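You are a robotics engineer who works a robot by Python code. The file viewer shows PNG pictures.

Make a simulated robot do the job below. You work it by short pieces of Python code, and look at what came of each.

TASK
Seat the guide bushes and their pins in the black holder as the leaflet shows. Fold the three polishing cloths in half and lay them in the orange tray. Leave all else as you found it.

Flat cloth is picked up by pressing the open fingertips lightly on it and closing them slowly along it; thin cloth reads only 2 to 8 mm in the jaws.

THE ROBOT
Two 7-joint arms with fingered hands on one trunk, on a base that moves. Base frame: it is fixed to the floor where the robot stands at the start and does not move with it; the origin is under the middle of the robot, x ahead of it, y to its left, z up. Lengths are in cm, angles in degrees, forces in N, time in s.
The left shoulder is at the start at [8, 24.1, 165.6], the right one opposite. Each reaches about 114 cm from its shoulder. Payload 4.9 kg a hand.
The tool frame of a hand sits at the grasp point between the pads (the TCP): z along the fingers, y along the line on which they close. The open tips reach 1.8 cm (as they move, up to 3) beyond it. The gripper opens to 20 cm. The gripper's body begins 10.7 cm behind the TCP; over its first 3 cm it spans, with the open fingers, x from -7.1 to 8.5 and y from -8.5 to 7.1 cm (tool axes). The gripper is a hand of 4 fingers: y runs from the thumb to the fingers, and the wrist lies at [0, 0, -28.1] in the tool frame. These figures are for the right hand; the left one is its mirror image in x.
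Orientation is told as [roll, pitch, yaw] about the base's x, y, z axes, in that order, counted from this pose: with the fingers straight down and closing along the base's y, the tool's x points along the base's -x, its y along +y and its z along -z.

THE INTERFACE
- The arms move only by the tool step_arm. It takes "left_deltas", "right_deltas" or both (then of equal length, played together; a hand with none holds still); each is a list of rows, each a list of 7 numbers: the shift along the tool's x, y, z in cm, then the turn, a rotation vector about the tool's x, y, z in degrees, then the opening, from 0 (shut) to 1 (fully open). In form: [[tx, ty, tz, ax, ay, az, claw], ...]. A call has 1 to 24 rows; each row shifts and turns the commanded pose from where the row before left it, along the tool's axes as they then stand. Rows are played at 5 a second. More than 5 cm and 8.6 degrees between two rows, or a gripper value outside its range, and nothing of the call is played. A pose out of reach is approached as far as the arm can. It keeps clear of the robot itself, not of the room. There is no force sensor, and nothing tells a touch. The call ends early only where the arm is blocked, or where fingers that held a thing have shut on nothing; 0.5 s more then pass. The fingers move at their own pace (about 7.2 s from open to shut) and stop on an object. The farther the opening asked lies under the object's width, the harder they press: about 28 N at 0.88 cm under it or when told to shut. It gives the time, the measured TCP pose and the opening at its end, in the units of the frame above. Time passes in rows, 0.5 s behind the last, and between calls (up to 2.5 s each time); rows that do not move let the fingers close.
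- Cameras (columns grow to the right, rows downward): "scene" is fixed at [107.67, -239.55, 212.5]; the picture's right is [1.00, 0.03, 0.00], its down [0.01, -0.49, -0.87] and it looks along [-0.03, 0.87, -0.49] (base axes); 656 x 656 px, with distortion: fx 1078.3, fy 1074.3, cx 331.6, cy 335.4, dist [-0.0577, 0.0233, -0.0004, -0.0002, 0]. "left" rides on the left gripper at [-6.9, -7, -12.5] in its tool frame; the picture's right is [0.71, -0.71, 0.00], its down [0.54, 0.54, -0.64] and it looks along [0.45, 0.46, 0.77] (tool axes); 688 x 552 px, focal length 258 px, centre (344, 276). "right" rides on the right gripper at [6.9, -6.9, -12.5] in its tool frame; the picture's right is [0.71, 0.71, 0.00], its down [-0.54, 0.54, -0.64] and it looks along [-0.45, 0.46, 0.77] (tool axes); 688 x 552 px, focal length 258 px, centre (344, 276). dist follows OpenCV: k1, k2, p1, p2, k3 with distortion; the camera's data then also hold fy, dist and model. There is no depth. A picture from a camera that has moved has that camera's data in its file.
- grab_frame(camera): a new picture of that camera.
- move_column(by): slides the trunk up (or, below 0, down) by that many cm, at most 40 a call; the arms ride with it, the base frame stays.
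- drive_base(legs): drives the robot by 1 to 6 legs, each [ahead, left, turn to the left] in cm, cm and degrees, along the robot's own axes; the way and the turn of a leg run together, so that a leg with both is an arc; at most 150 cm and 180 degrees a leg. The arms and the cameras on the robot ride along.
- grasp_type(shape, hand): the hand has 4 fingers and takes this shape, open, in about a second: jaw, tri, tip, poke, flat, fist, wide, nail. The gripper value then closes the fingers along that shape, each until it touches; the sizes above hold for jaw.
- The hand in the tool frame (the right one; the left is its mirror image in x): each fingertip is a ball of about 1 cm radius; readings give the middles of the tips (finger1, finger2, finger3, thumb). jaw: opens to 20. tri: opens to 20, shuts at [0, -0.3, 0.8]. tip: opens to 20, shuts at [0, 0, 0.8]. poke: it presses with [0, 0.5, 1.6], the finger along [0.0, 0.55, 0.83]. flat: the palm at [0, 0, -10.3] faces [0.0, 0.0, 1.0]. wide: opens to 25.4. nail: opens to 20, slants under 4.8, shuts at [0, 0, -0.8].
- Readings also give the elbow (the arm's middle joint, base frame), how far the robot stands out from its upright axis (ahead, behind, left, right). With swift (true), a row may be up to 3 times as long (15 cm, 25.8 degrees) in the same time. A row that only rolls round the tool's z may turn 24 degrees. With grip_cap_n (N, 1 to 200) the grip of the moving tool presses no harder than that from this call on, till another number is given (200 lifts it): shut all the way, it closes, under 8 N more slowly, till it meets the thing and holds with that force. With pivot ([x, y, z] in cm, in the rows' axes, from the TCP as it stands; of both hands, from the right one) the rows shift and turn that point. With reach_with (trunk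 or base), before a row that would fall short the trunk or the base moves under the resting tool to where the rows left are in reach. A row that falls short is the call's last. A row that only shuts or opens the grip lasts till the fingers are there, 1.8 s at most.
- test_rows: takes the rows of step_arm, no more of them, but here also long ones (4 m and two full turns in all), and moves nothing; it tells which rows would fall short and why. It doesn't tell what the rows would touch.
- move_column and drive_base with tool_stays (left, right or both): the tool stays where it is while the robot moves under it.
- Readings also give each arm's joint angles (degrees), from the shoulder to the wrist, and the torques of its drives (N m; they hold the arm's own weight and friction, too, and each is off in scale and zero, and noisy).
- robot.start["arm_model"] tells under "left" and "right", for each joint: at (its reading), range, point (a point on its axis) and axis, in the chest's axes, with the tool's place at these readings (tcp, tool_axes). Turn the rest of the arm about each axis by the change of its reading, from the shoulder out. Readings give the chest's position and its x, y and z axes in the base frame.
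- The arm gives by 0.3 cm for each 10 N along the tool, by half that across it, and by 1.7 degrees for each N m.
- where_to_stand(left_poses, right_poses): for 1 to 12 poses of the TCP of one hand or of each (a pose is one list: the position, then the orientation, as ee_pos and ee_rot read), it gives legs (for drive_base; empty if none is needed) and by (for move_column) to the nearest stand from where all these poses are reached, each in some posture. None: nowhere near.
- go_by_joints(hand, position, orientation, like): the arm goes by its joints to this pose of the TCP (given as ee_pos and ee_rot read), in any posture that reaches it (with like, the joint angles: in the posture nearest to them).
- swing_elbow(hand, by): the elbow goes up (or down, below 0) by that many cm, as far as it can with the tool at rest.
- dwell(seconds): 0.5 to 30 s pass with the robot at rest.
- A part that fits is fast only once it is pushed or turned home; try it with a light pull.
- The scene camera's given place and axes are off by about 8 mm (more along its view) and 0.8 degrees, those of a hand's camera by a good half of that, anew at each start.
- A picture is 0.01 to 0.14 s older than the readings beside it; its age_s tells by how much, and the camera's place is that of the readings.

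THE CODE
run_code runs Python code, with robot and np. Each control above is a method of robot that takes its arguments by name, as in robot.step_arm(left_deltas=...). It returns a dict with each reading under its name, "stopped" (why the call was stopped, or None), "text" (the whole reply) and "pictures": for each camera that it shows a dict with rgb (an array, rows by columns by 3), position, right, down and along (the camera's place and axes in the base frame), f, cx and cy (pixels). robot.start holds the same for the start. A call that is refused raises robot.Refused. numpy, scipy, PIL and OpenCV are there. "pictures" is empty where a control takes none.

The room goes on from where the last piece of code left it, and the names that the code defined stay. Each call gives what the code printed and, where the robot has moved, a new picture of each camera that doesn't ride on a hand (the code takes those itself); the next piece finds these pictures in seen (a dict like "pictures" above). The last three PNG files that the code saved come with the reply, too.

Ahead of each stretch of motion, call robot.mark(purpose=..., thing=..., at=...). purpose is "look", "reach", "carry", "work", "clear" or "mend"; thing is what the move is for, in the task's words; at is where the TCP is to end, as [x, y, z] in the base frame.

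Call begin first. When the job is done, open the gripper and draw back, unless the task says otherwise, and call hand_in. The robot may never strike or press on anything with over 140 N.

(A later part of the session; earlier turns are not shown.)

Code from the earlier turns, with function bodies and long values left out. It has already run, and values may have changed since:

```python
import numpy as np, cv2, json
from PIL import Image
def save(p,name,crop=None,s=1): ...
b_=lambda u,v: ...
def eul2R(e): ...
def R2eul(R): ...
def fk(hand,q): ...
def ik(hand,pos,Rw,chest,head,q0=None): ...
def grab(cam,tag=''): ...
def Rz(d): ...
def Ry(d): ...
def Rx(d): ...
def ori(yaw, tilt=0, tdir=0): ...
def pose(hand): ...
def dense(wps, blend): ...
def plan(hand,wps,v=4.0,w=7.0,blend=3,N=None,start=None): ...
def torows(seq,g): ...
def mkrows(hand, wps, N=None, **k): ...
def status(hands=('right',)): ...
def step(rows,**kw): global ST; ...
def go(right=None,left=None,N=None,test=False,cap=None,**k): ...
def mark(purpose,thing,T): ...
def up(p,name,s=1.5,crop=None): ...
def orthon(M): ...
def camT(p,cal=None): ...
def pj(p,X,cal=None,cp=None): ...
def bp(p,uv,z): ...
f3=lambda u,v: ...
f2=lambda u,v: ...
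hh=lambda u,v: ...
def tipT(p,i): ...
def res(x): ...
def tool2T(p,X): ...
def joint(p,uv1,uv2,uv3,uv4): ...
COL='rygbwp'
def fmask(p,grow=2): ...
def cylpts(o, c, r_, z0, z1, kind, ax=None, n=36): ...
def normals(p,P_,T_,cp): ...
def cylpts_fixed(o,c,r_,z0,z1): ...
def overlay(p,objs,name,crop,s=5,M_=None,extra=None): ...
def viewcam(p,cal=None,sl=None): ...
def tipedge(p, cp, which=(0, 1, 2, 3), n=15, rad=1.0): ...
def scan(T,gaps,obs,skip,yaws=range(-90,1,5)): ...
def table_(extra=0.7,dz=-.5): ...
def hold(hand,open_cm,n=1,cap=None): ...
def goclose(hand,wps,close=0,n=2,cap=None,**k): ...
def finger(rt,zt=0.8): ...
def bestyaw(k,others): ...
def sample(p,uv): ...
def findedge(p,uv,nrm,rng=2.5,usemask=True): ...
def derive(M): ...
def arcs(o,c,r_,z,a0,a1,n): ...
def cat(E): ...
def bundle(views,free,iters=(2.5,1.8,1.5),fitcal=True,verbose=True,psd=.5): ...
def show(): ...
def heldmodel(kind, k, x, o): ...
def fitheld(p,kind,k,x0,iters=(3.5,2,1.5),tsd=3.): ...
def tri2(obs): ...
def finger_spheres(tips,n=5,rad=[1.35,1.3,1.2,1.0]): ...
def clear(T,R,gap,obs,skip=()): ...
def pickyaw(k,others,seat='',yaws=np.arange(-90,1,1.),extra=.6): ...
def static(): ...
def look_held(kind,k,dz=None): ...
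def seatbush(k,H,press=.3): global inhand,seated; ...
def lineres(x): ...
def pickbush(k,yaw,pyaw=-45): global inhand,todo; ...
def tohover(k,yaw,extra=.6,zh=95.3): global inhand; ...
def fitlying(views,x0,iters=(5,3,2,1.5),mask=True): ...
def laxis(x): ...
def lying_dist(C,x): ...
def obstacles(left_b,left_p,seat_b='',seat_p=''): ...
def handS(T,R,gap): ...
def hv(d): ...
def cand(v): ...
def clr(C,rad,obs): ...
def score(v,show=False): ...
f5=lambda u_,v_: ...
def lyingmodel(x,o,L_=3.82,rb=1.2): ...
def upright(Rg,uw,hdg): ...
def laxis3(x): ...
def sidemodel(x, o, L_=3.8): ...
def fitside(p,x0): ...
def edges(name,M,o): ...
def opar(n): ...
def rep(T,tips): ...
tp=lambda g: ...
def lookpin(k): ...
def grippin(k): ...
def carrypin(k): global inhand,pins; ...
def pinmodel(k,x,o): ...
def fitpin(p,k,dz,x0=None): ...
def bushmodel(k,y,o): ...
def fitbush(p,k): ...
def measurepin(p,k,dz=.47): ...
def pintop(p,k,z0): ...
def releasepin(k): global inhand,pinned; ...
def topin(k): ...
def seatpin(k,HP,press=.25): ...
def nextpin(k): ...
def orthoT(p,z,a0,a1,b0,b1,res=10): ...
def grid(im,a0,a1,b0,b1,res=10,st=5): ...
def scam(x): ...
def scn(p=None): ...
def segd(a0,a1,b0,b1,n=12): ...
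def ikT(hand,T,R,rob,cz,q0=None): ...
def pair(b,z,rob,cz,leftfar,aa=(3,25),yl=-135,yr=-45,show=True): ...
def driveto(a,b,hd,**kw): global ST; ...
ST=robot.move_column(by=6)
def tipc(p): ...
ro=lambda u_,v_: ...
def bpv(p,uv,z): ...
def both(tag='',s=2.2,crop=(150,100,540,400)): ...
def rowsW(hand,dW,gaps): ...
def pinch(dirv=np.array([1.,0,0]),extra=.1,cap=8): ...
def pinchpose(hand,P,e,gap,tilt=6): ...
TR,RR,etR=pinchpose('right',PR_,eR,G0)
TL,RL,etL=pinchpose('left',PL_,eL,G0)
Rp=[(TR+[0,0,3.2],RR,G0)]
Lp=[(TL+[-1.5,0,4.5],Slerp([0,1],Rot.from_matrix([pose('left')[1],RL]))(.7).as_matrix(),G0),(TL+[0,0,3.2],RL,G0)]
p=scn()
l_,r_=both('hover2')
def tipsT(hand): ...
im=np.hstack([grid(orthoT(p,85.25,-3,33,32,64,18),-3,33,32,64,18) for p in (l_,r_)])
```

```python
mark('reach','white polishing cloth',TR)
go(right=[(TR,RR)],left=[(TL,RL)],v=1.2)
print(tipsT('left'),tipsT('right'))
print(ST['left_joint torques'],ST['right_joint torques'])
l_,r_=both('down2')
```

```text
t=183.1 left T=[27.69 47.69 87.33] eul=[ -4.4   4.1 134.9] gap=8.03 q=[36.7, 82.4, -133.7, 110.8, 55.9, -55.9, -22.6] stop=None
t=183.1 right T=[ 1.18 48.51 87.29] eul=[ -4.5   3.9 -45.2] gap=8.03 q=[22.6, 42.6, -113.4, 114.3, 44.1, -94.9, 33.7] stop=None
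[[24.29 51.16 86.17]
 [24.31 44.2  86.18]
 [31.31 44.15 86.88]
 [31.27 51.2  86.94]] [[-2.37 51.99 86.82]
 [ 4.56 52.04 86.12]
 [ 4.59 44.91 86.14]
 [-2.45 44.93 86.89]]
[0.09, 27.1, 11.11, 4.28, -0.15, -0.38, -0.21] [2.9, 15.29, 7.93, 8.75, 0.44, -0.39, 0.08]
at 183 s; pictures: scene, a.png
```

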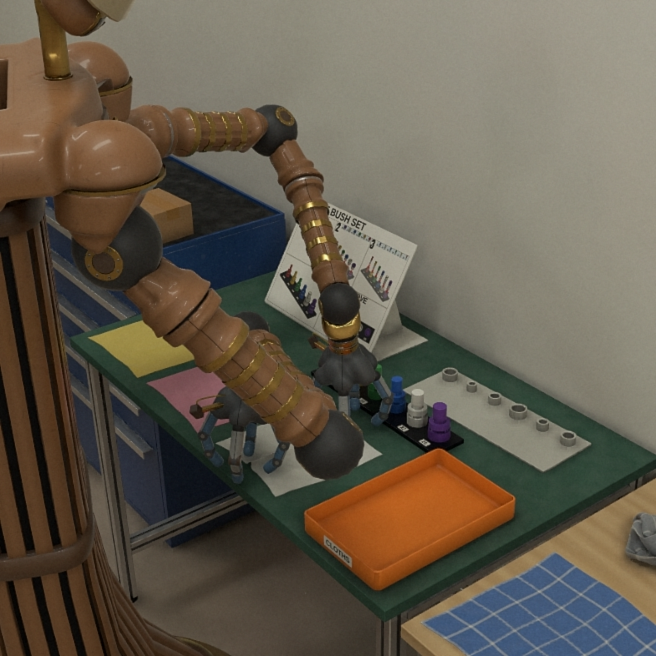

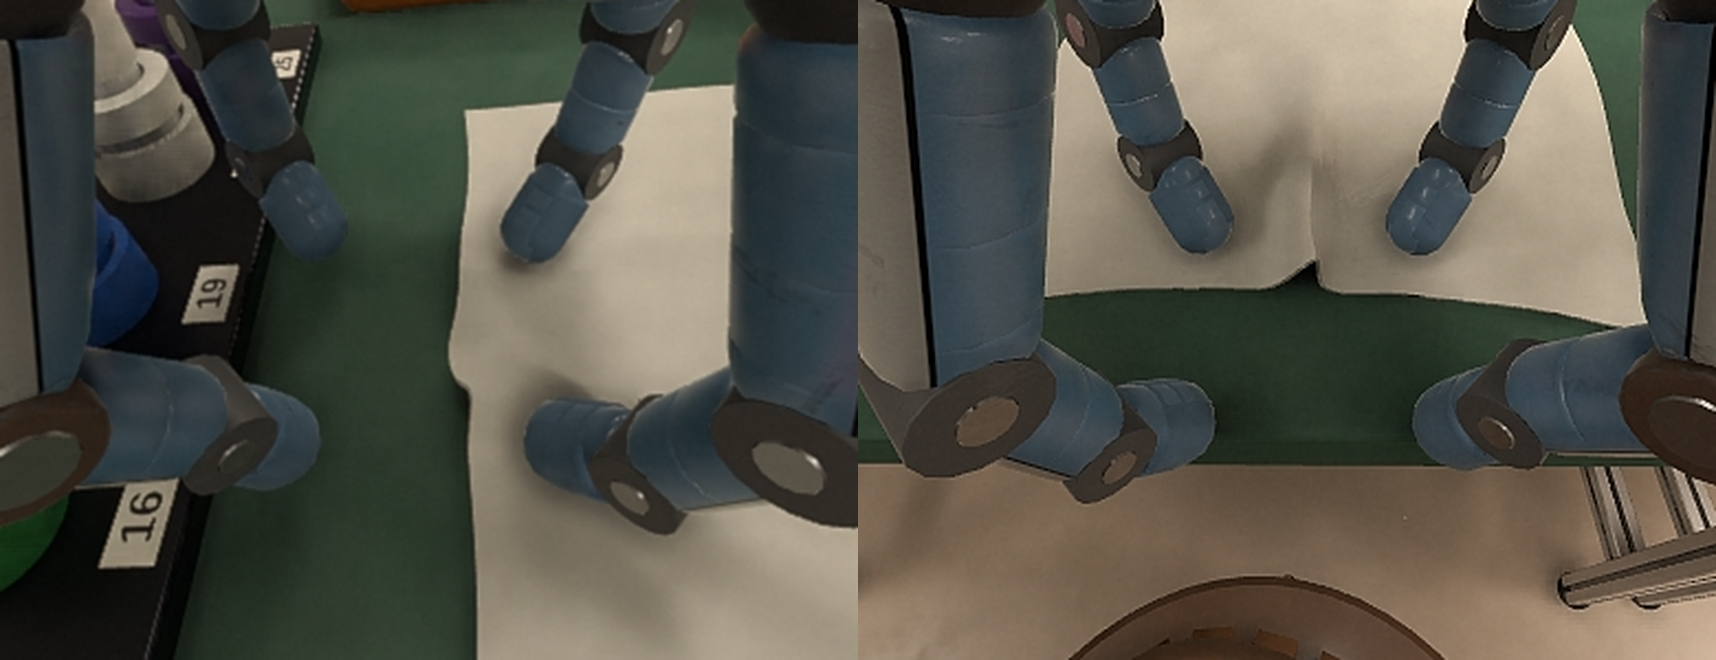

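```python
def gather(g0,g1,ets,dg=0.5,cap=12,dz=0.0):
    n=int(round((g0-g1)/dg));gs=np.linspace(g0,g1,n+1)
    rows={}
    for hd,et in ets.items():
        R=pose(hd)[1];rw=[]
        for i in range(n):
            d=et*(gs[i]-gs[i+1])/2*.7071+R.T@np.array([0,0,dz/n])
            rw.append([float(x) for x in d]+[0,0,0,float(gs[i+1]/20)])
        rows[hd]=rw
    step(rows,grip_cap_n=cap)
mark('work','white polishing cloth',TR+[2.5,0,0])
gather(8.0,3.5,{'left':etL,'right':etR})
print(tipsT('left'),tipsT('right'))
l_,r_=both('g1')
```

```text
t=185.5 left T=[26.17 47.71 87.08] eul=[ -4.6   4.1 134.8] gap=3.46 q=[36.7, 81.7, -134.0, 112.3, 54.0, -57.2, -20.4] stop=None
t=185.5 right T=[ 2.72 48.44 87.12] eul=[ -4.5   4.1 -45.2] gap=3.58 q=[21.8, 42.8, -111.6, 112.6, 44.8, -94.5, 32.2] stop=None
[[24.98 49.02 86.56]
 [24.92 46.43 86.63]
 [27.37 46.5  86.91]
 [27.62 49.14 86.73]] [[ 0.78 50.35 86.55]
 [ 4.65 50.39 86.11]
 [ 4.5  46.6  86.15]
 [ 0.69 46.49 86.47]]
at 186 s; pictures: scene, a.png
```

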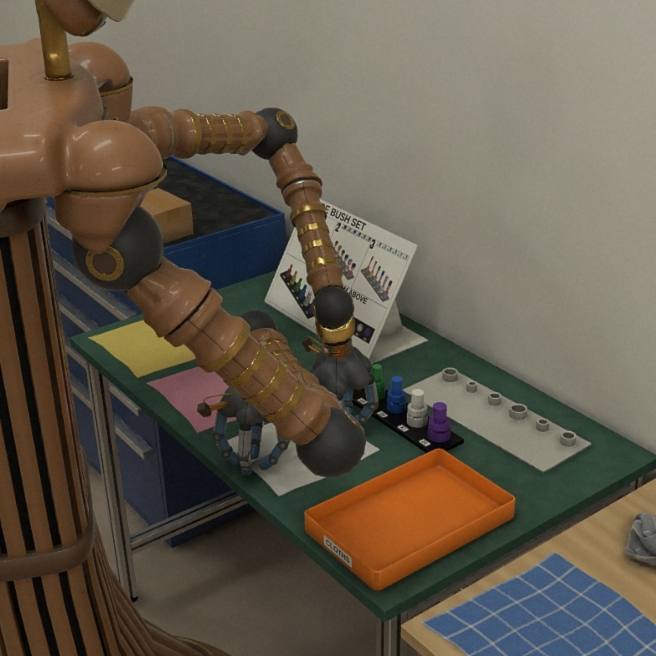

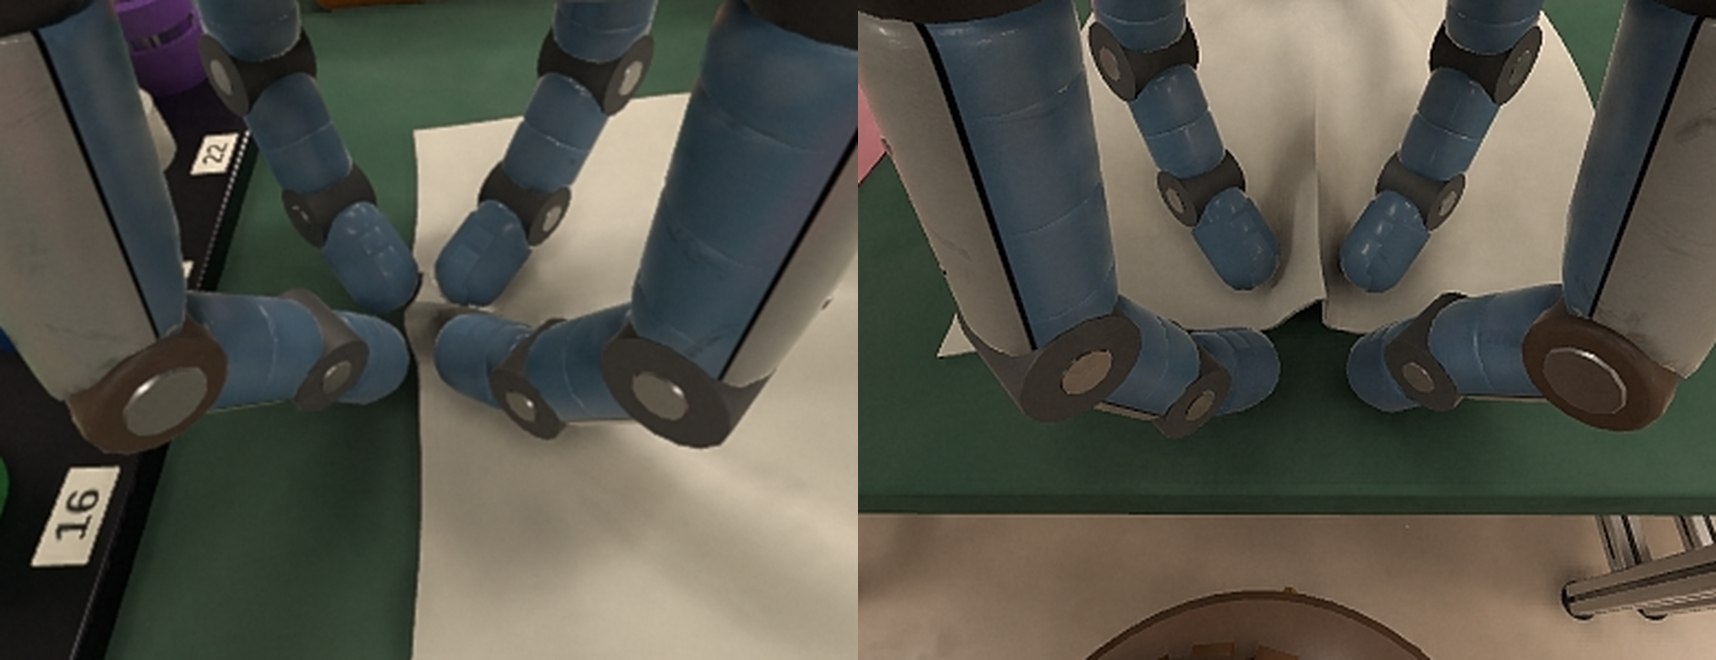

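```python
print(ST['left_fingertips'],ST['right_fingertips'])
im=np.hstack([grid(orthoT(p,85.25,-3,33,32,64,18),-3,33,32,64,18) for p in (l_,r_)]);save(im,'b.png')
ims=[np.array(Image.fromarray(p['rgb']).crop((290,210,400,310)).resize((880,800),Image.LANCZOS).rotate(180)) for p in (l_,r_)]
save(np.hstack(ims),'c.png')
```

```text
[[-1.8, -0.04, 0.4], [0.0, 1.82, 0.31], [1.69, 0.02, 0.29], [-0.02, -2.0, 0.51]] [[2.67, 0.03, 0.76], [-0.05, 2.82, 0.79], [-2.63, 0.03, 0.78], [0.0, -2.75, 0.87]]
at 186 s; pictures: b.png, c.png
```

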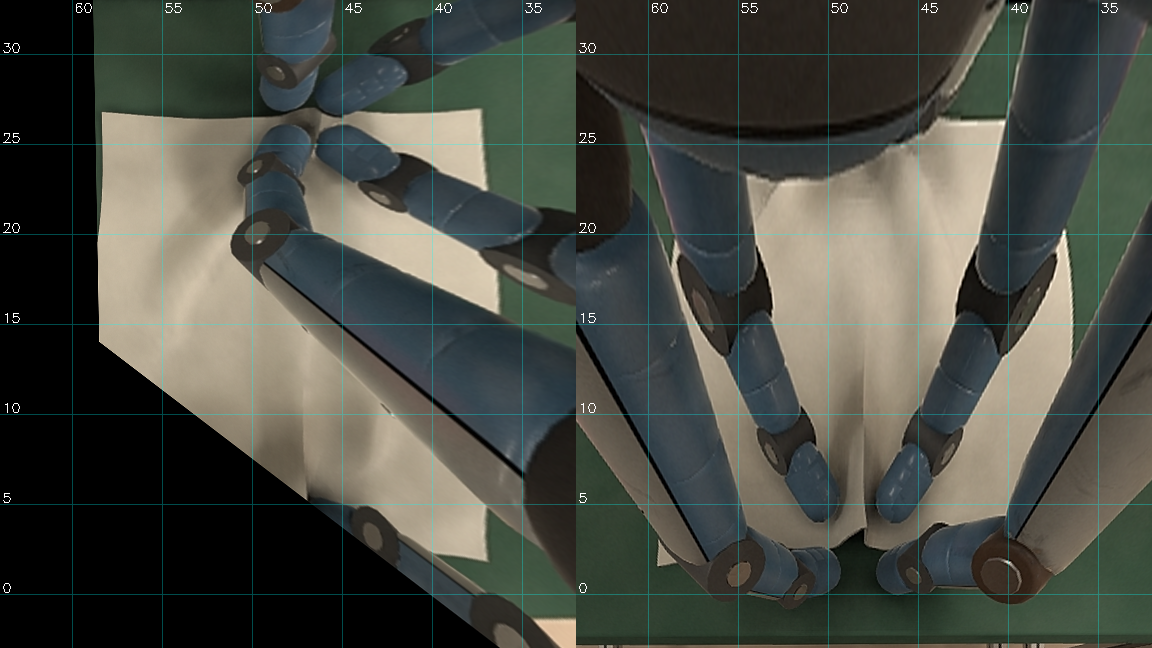

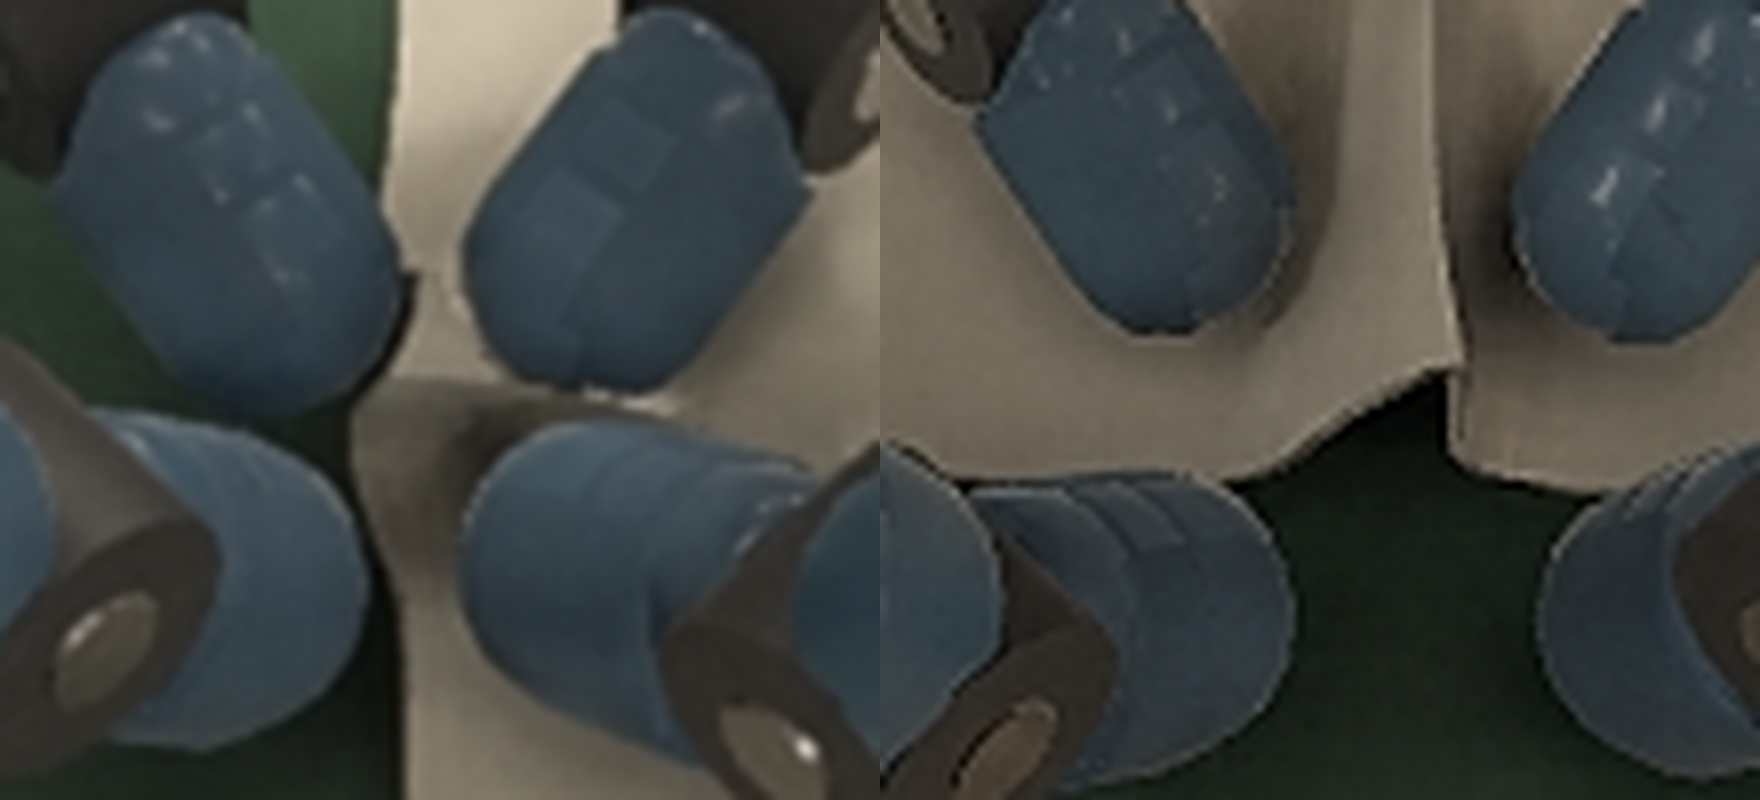

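```python
mark('work','white polishing cloth',TR+[2.5,0,-.4])
step({'left':rowsW('left',[[0,0,-.2],[0,0,-.2]],[3.5,3.5]),'right':rowsW('right',[[0,0,-.12],[0,0,-.12]],[3.5,3.5])},grip_cap_n=12)
print(tipsT('left'),tipsT('right'))
print(ST['left_fingertips'],ST['right_fingertips'])
gather(3.5,2.0,{'left':etL*0.3,'right':etR})
print(tipsT('left'),tipsT('right'))
print(ST['left_fingertips'],ST['right_fingertips'])
l_,r_=both('g2')
def zoom2(l_,r_,name='c.png'):
    ims=[np.array(Image.fromarray(p['rgb']).crop((290,210,400,310)).resize((880,800),Image.LANCZOS).rotate(180)) for p in (l_,r_)];save(np.hstack(ims),name)
def maps(l_,r_,b0=32,b1=64,name='b.png',z=85.25):
    im=np.hstack([grid(orthoT(p,z,-3,33,b0,b1,18),-3,33,b0,b1,18) for p in (l_,r_)]);save(im,name)
zoom2(l_,r_);maps(l_,r_)
```

```text
t=186.5 left T=[26.14 47.74 87.05] eul=[ -4.4   4.  134.9] gap=3.54 q=[36.7, 81.6, -134.0, 112.1, 54.3, -57.0, -20.8] stop=None
t=186.5 right T=[ 2.75 48.48 87.08] eul=[ -4.3   3.8 -45.2] gap=3.55 q=[21.7, 42.8, -111.7, 112.4, 44.6, -94.4, 32.2] stop=None
[[24.47 49.56 86.17]
 [24.51 45.97 86.18]
 [28.13 45.83 86.48]
 [28.09 49.66 86.42]] [[ 0.81 50.39 86.5 ]
 [ 4.5  50.43 86.06]
 [ 4.48 46.47 86.06]
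 [ 0.72 46.53 86.42]]
[[-2.53, -0.05, 0.71], [0.04, 2.46, 0.69], [2.71, -0.01, 0.76], [-0.03, -2.68, 0.84]] [[2.67, 0.03, 0.76], [0.08, 2.69, 0.83], [-2.71, -0.12, 0.85], [0.0, -2.75, 0.87]]
t=187.7 left T=[26.06 47.7  86.64] eul=[ -4.5   4.  134.9] gap=2.27 q=[36.6, 81.2, -134.2, 111.9, 53.9, -57.1, -20.5] stop=None
t=187.7 right T=[ 3.24 48.49 86.77] eul=[ -4.5   4.1 -45.2] gap=2.41 q=[21.4, 42.8, -111.1, 111.6, 45.0, -94.1, 31.5] stop=None
[[25.31 48.59 86.29]
 [25.29 46.81 86.2 ]
 [27.13 46.85 86.45]
 [26.97 48.61 86.37]] [[ 2.35 49.33 86.56]
 [ 4.07 49.55 86.22]
 [ 4.14 47.49 86.3 ]
 [ 2.24 47.5  86.54]]
[[-1.18, -0.08, 0.28], [0.06, 1.2, 0.35], [1.34, -0.14, 0.3], [-0.02, -1.26, 0.37]] [[1.21, -0.02, 0.3], [0.13, 1.37, 0.45], [-1.37, -0.04, 0.38], [-0.02, -1.39, 0.34]]
at 188 s; pictures: scene, a.png, c.png, b.png
```

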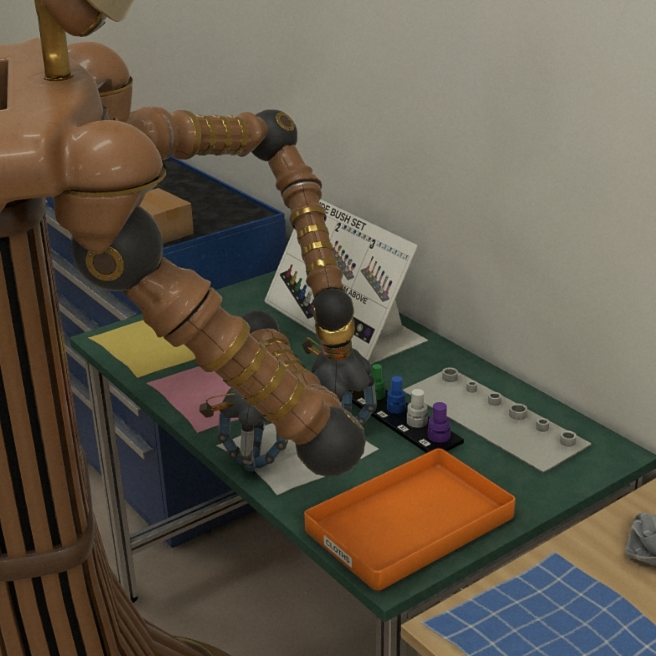

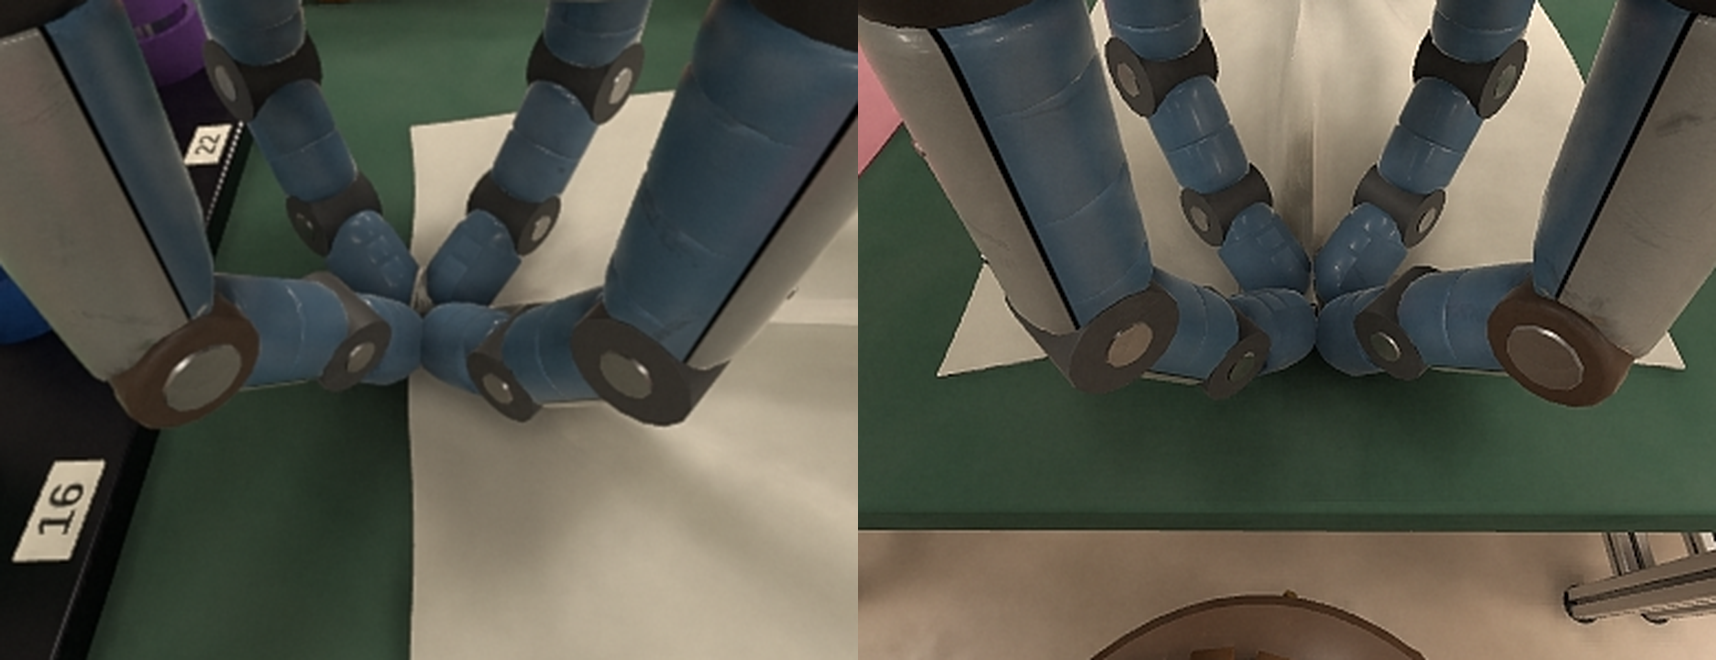

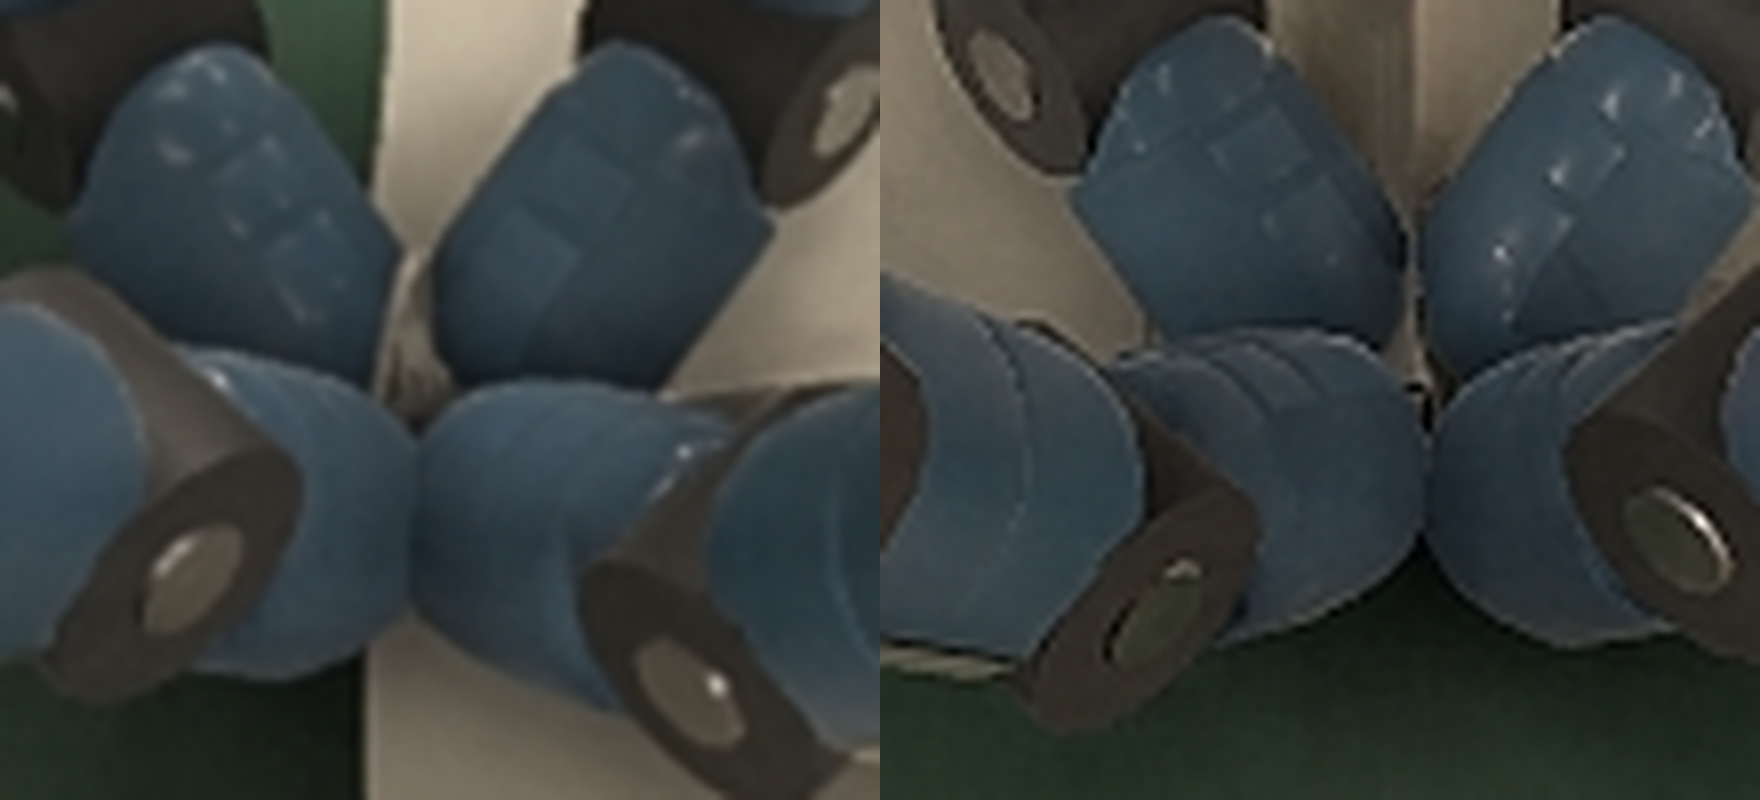

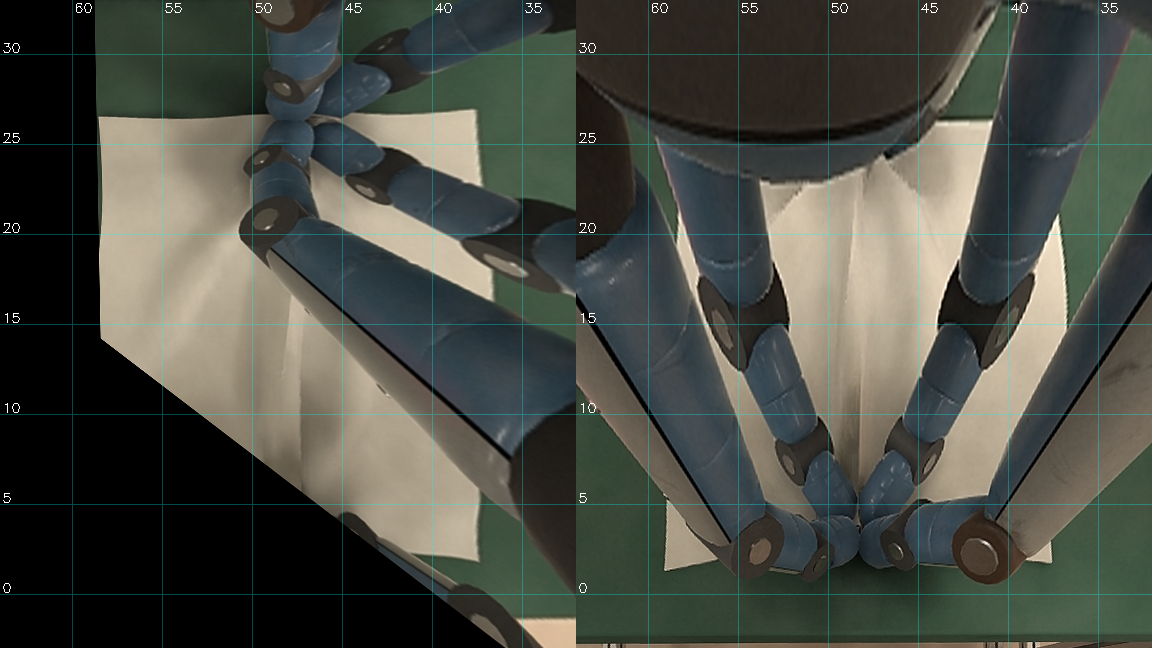

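```python
step({'left':[[0,0,0,0,0,0,0]],'right':[[0,0,0,0,0,0,0]]},grip_cap_n=14)
print(tipsT('left'),tipsT('right'))
print(ST['left_fingertips'],ST['right_fingertips'])
l_,r_=both('g3');zoom2(l_,r_)
```

```text
t=190.6 left T=[26.16 47.82 86.96] eul=[ -5.    4.1 134.8] gap=0.26 q=[36.5, 81.5, -134.1, 112.1, 53.8, -57.6, -20.3] stop=None
t=190.6 right T=[ 3.26 48.57 87.25] eul=[ -4.3   4.2 -45.2] gap=0.0 q=[21.5, 42.9, -110.8, 112.0, 45.3, -94.3, 31.5] stop=None
[[25.46 48.77 86.27]
 [25.15 46.89 86.35]
 [27.   46.98 86.5 ]
 [26.74 48.27 86.09]] [[ 2.52 49.34 86.09]
 [ 3.97 49.57 86.28]
 [ 3.98 47.46 86.33]
 [ 2.56 47.91 86.36]]
[[-1.21, -0.12, 0.62], [-0.09, 1.42, 0.48], [1.16, 0.04, 0.54], [0.03, -0.65, 0.93]] [[0.97, 0.11, 1.23], [0.13, 1.28, 0.89], [-1.36, -0.21, 0.84], [-0.04, -0.89, 0.96]]
at 191 s; pictures: scene, a.png, c.png
```

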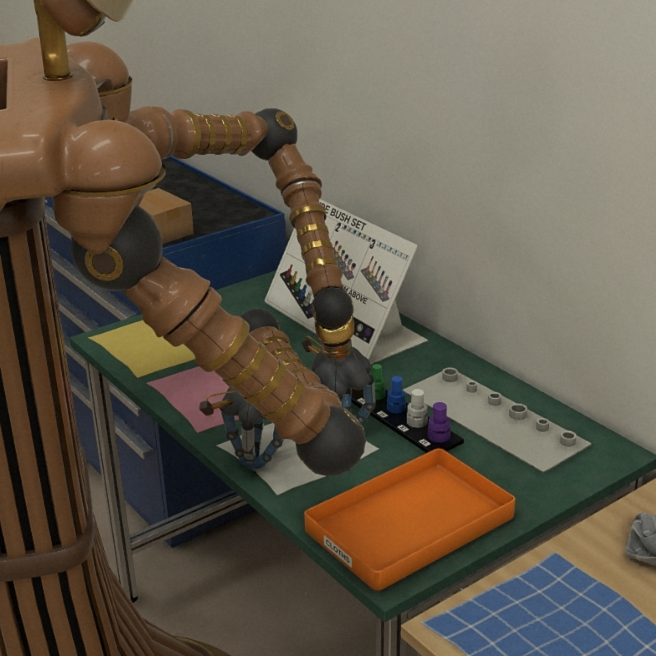

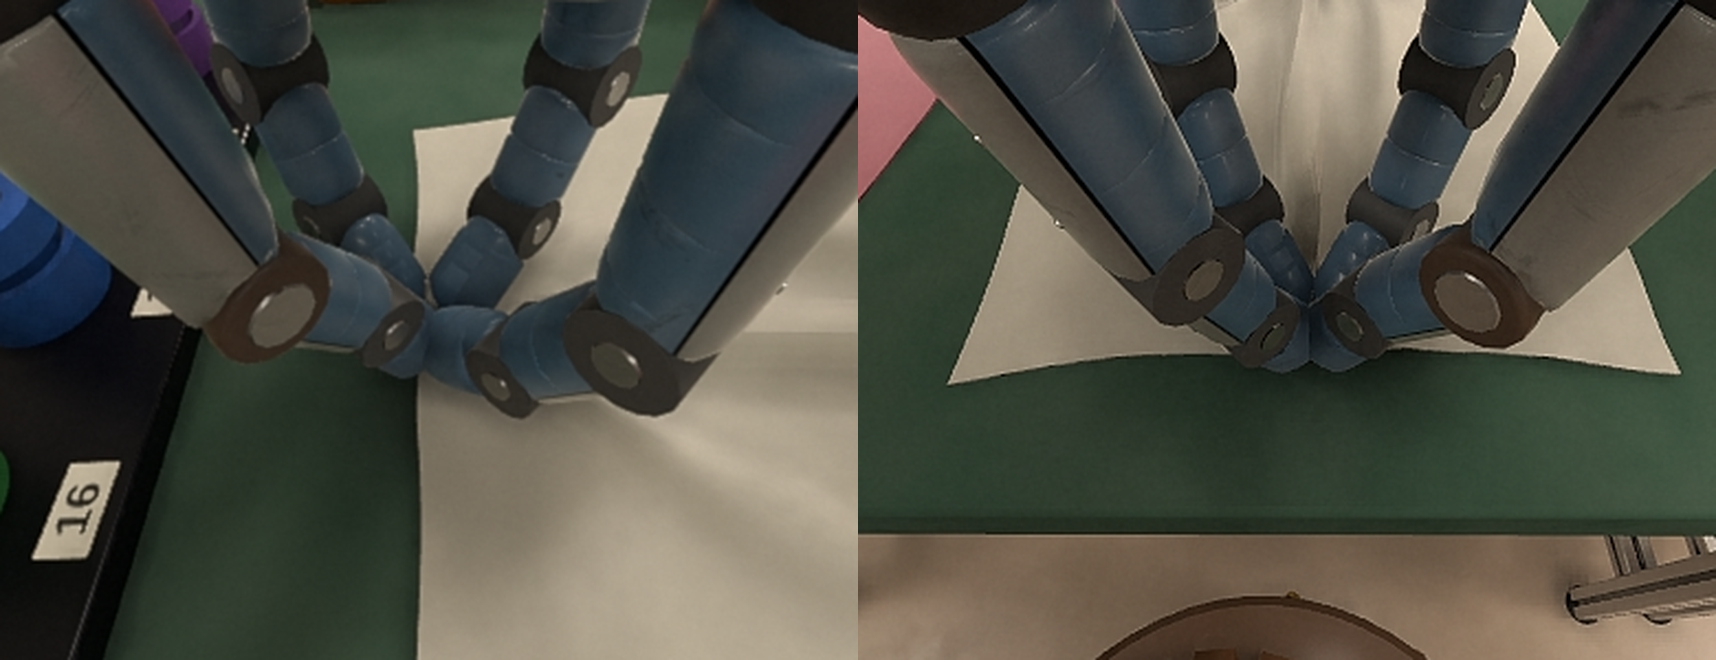

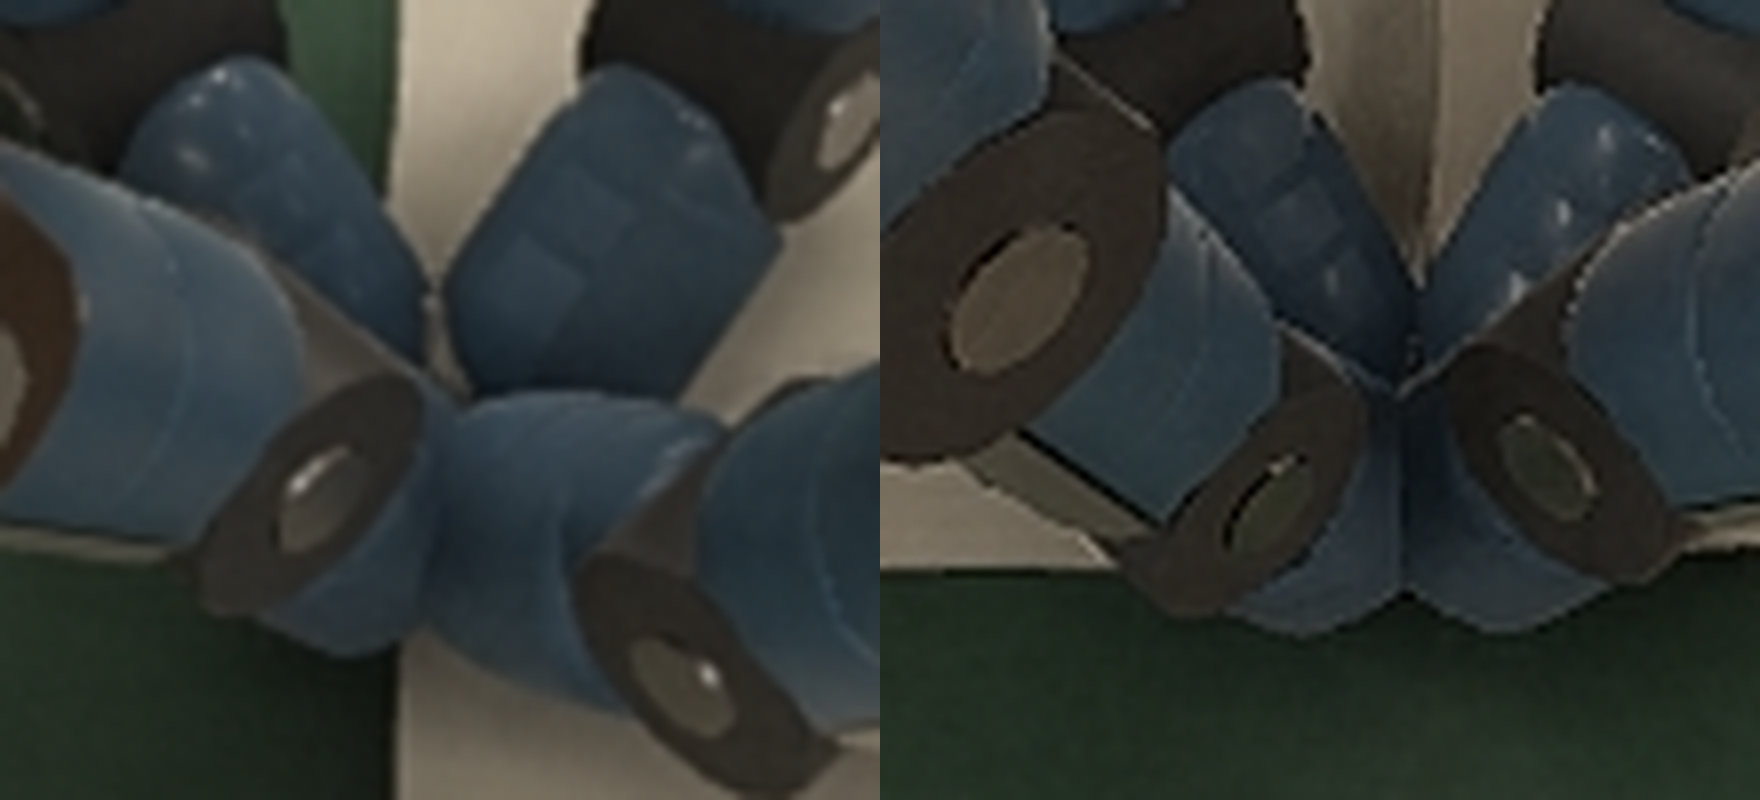

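```python
mark('work','white polishing cloth',pose('right')[0]+[0,0,4])
d=[[0,0,.6],[0,0,.8],[0,0,1],[0,0,1],[0,0,.8]]
step({'left':rowsW('left',d,[0]*5),'right':rowsW('right',d,[0]*5)})
print(tipsT('left'),tipsT('right'))
l_,r_=both('lift2');zoom2(l_,r_)
```

```text
t=192.6 left T=[26.03 47.77 90.89] eul=[ -4.5   4.1 134.9] gap=0.29 q=[37.9, 84.9, -131.7, 116.6, 56.4, -59.2, -20.3] stop=None
t=192.6 right T=[ 3.21 48.43 90.89] eul=[ -4.5   4.1 -45.2] gap=0.0 q=[20.8, 44.3, -108.3, 116.1, 47.6, -98.2, 33.6] stop=None
[[25.33 48.72 90.2 ]
 [25.02 46.83 90.3 ]
 [26.87 46.93 90.43]
 [26.6  48.22 90.02]] [[ 2.59 49.17 89.8 ]
 [ 3.86 49.35 89.81]
 [ 3.88 47.36 89.79]
 [ 2.54 47.86 89.94]]
at 193 s; pictures: scene, a.png, c.png
```

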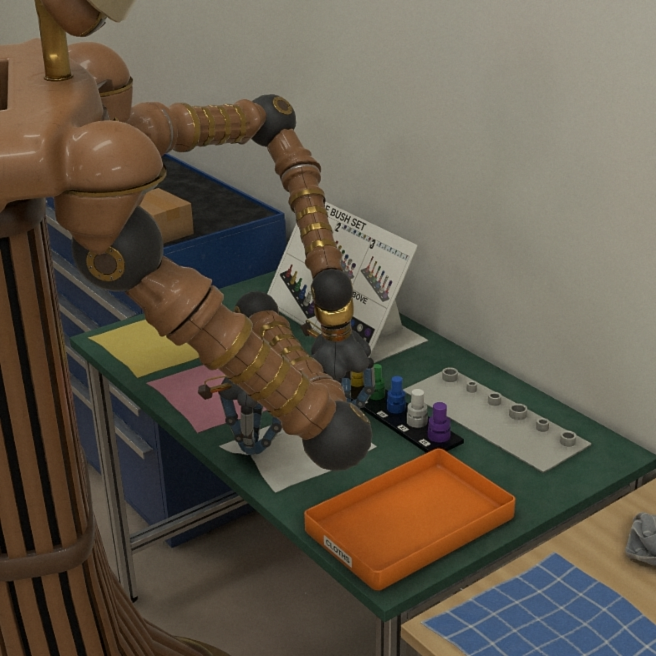

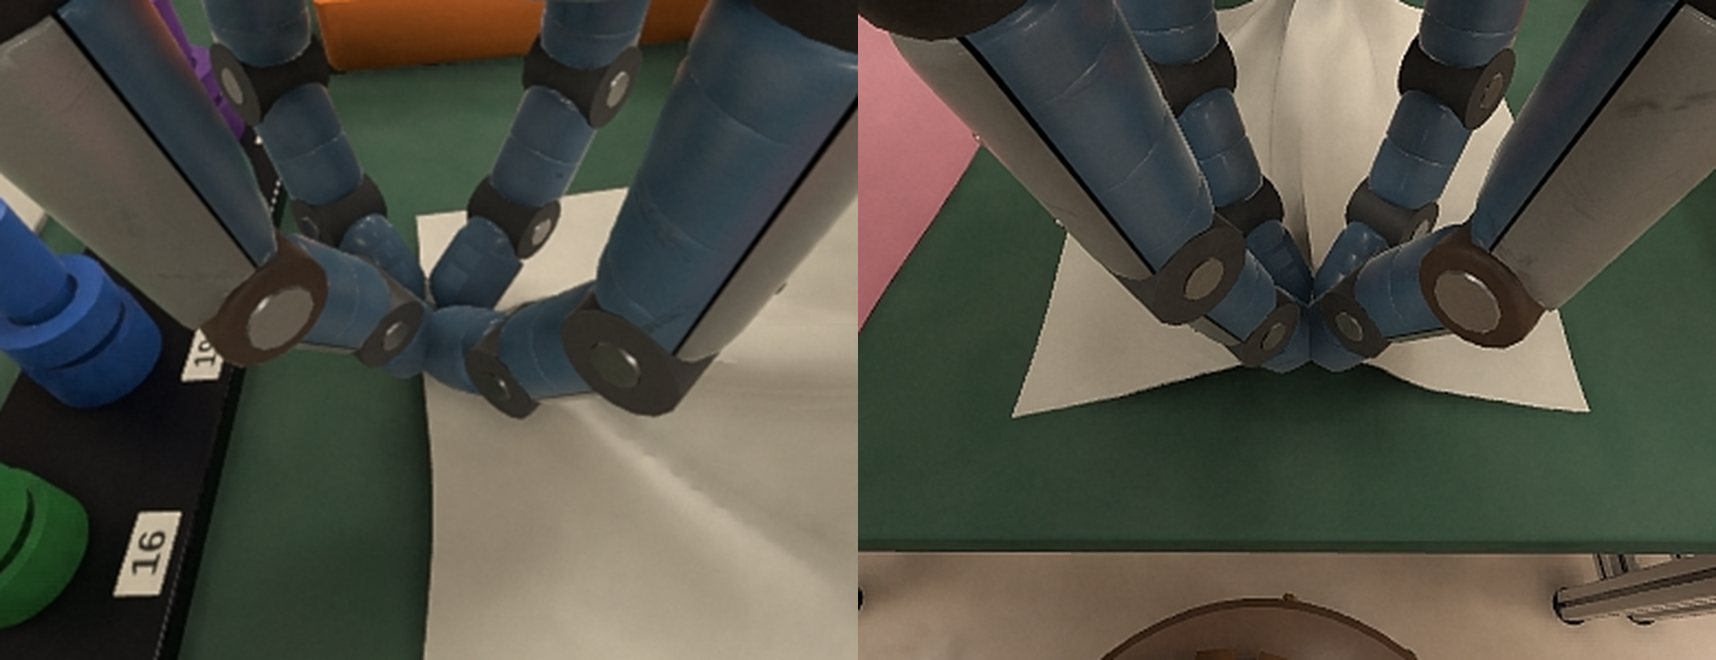

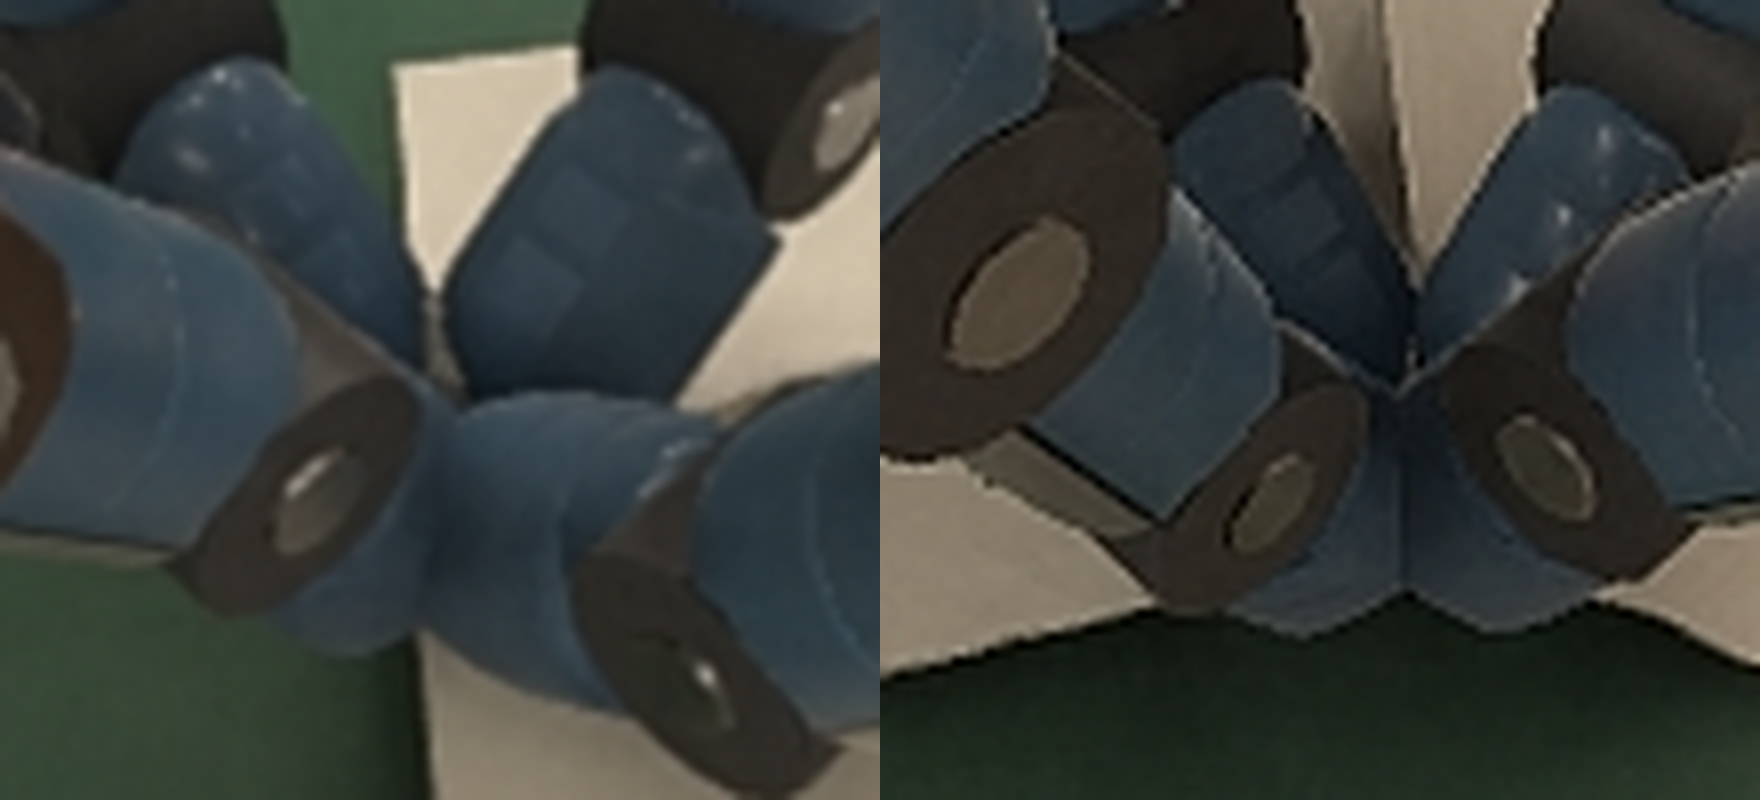

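```python
mark('work','white polishing cloth',[4.0,47.5,102.5])
TRc,RRc=pose('right');TLc,RLc=pose('left')
go(right=[([3.9,47.6,102.5],RR)],left=[([26.4,47.6,102.5],RL)],v=2.0)
l_,r_=both('lift3')
p=scn();save(p,'s.png',(150,300,450,560),3.2)
```

```text
t=194.5 left T=[ 26.43  47.62 102.49] eul=[ -4.    4.3 134.9] gap=0.29 q=[40.7, 96.0, -123.6, 125.7, 67.5, -61.5, -21.9] stop=None
t=194.5 right T=[  3.89  47.53 102.58] eul=[ -4.4   4.1 -45.2] gap=0.0 q=[15.3, 58.9, -101.9, 125.6, 63.9, -99.4, 44.7] stop=None
at 195 s; pictures: scene, a.png, s.png
```

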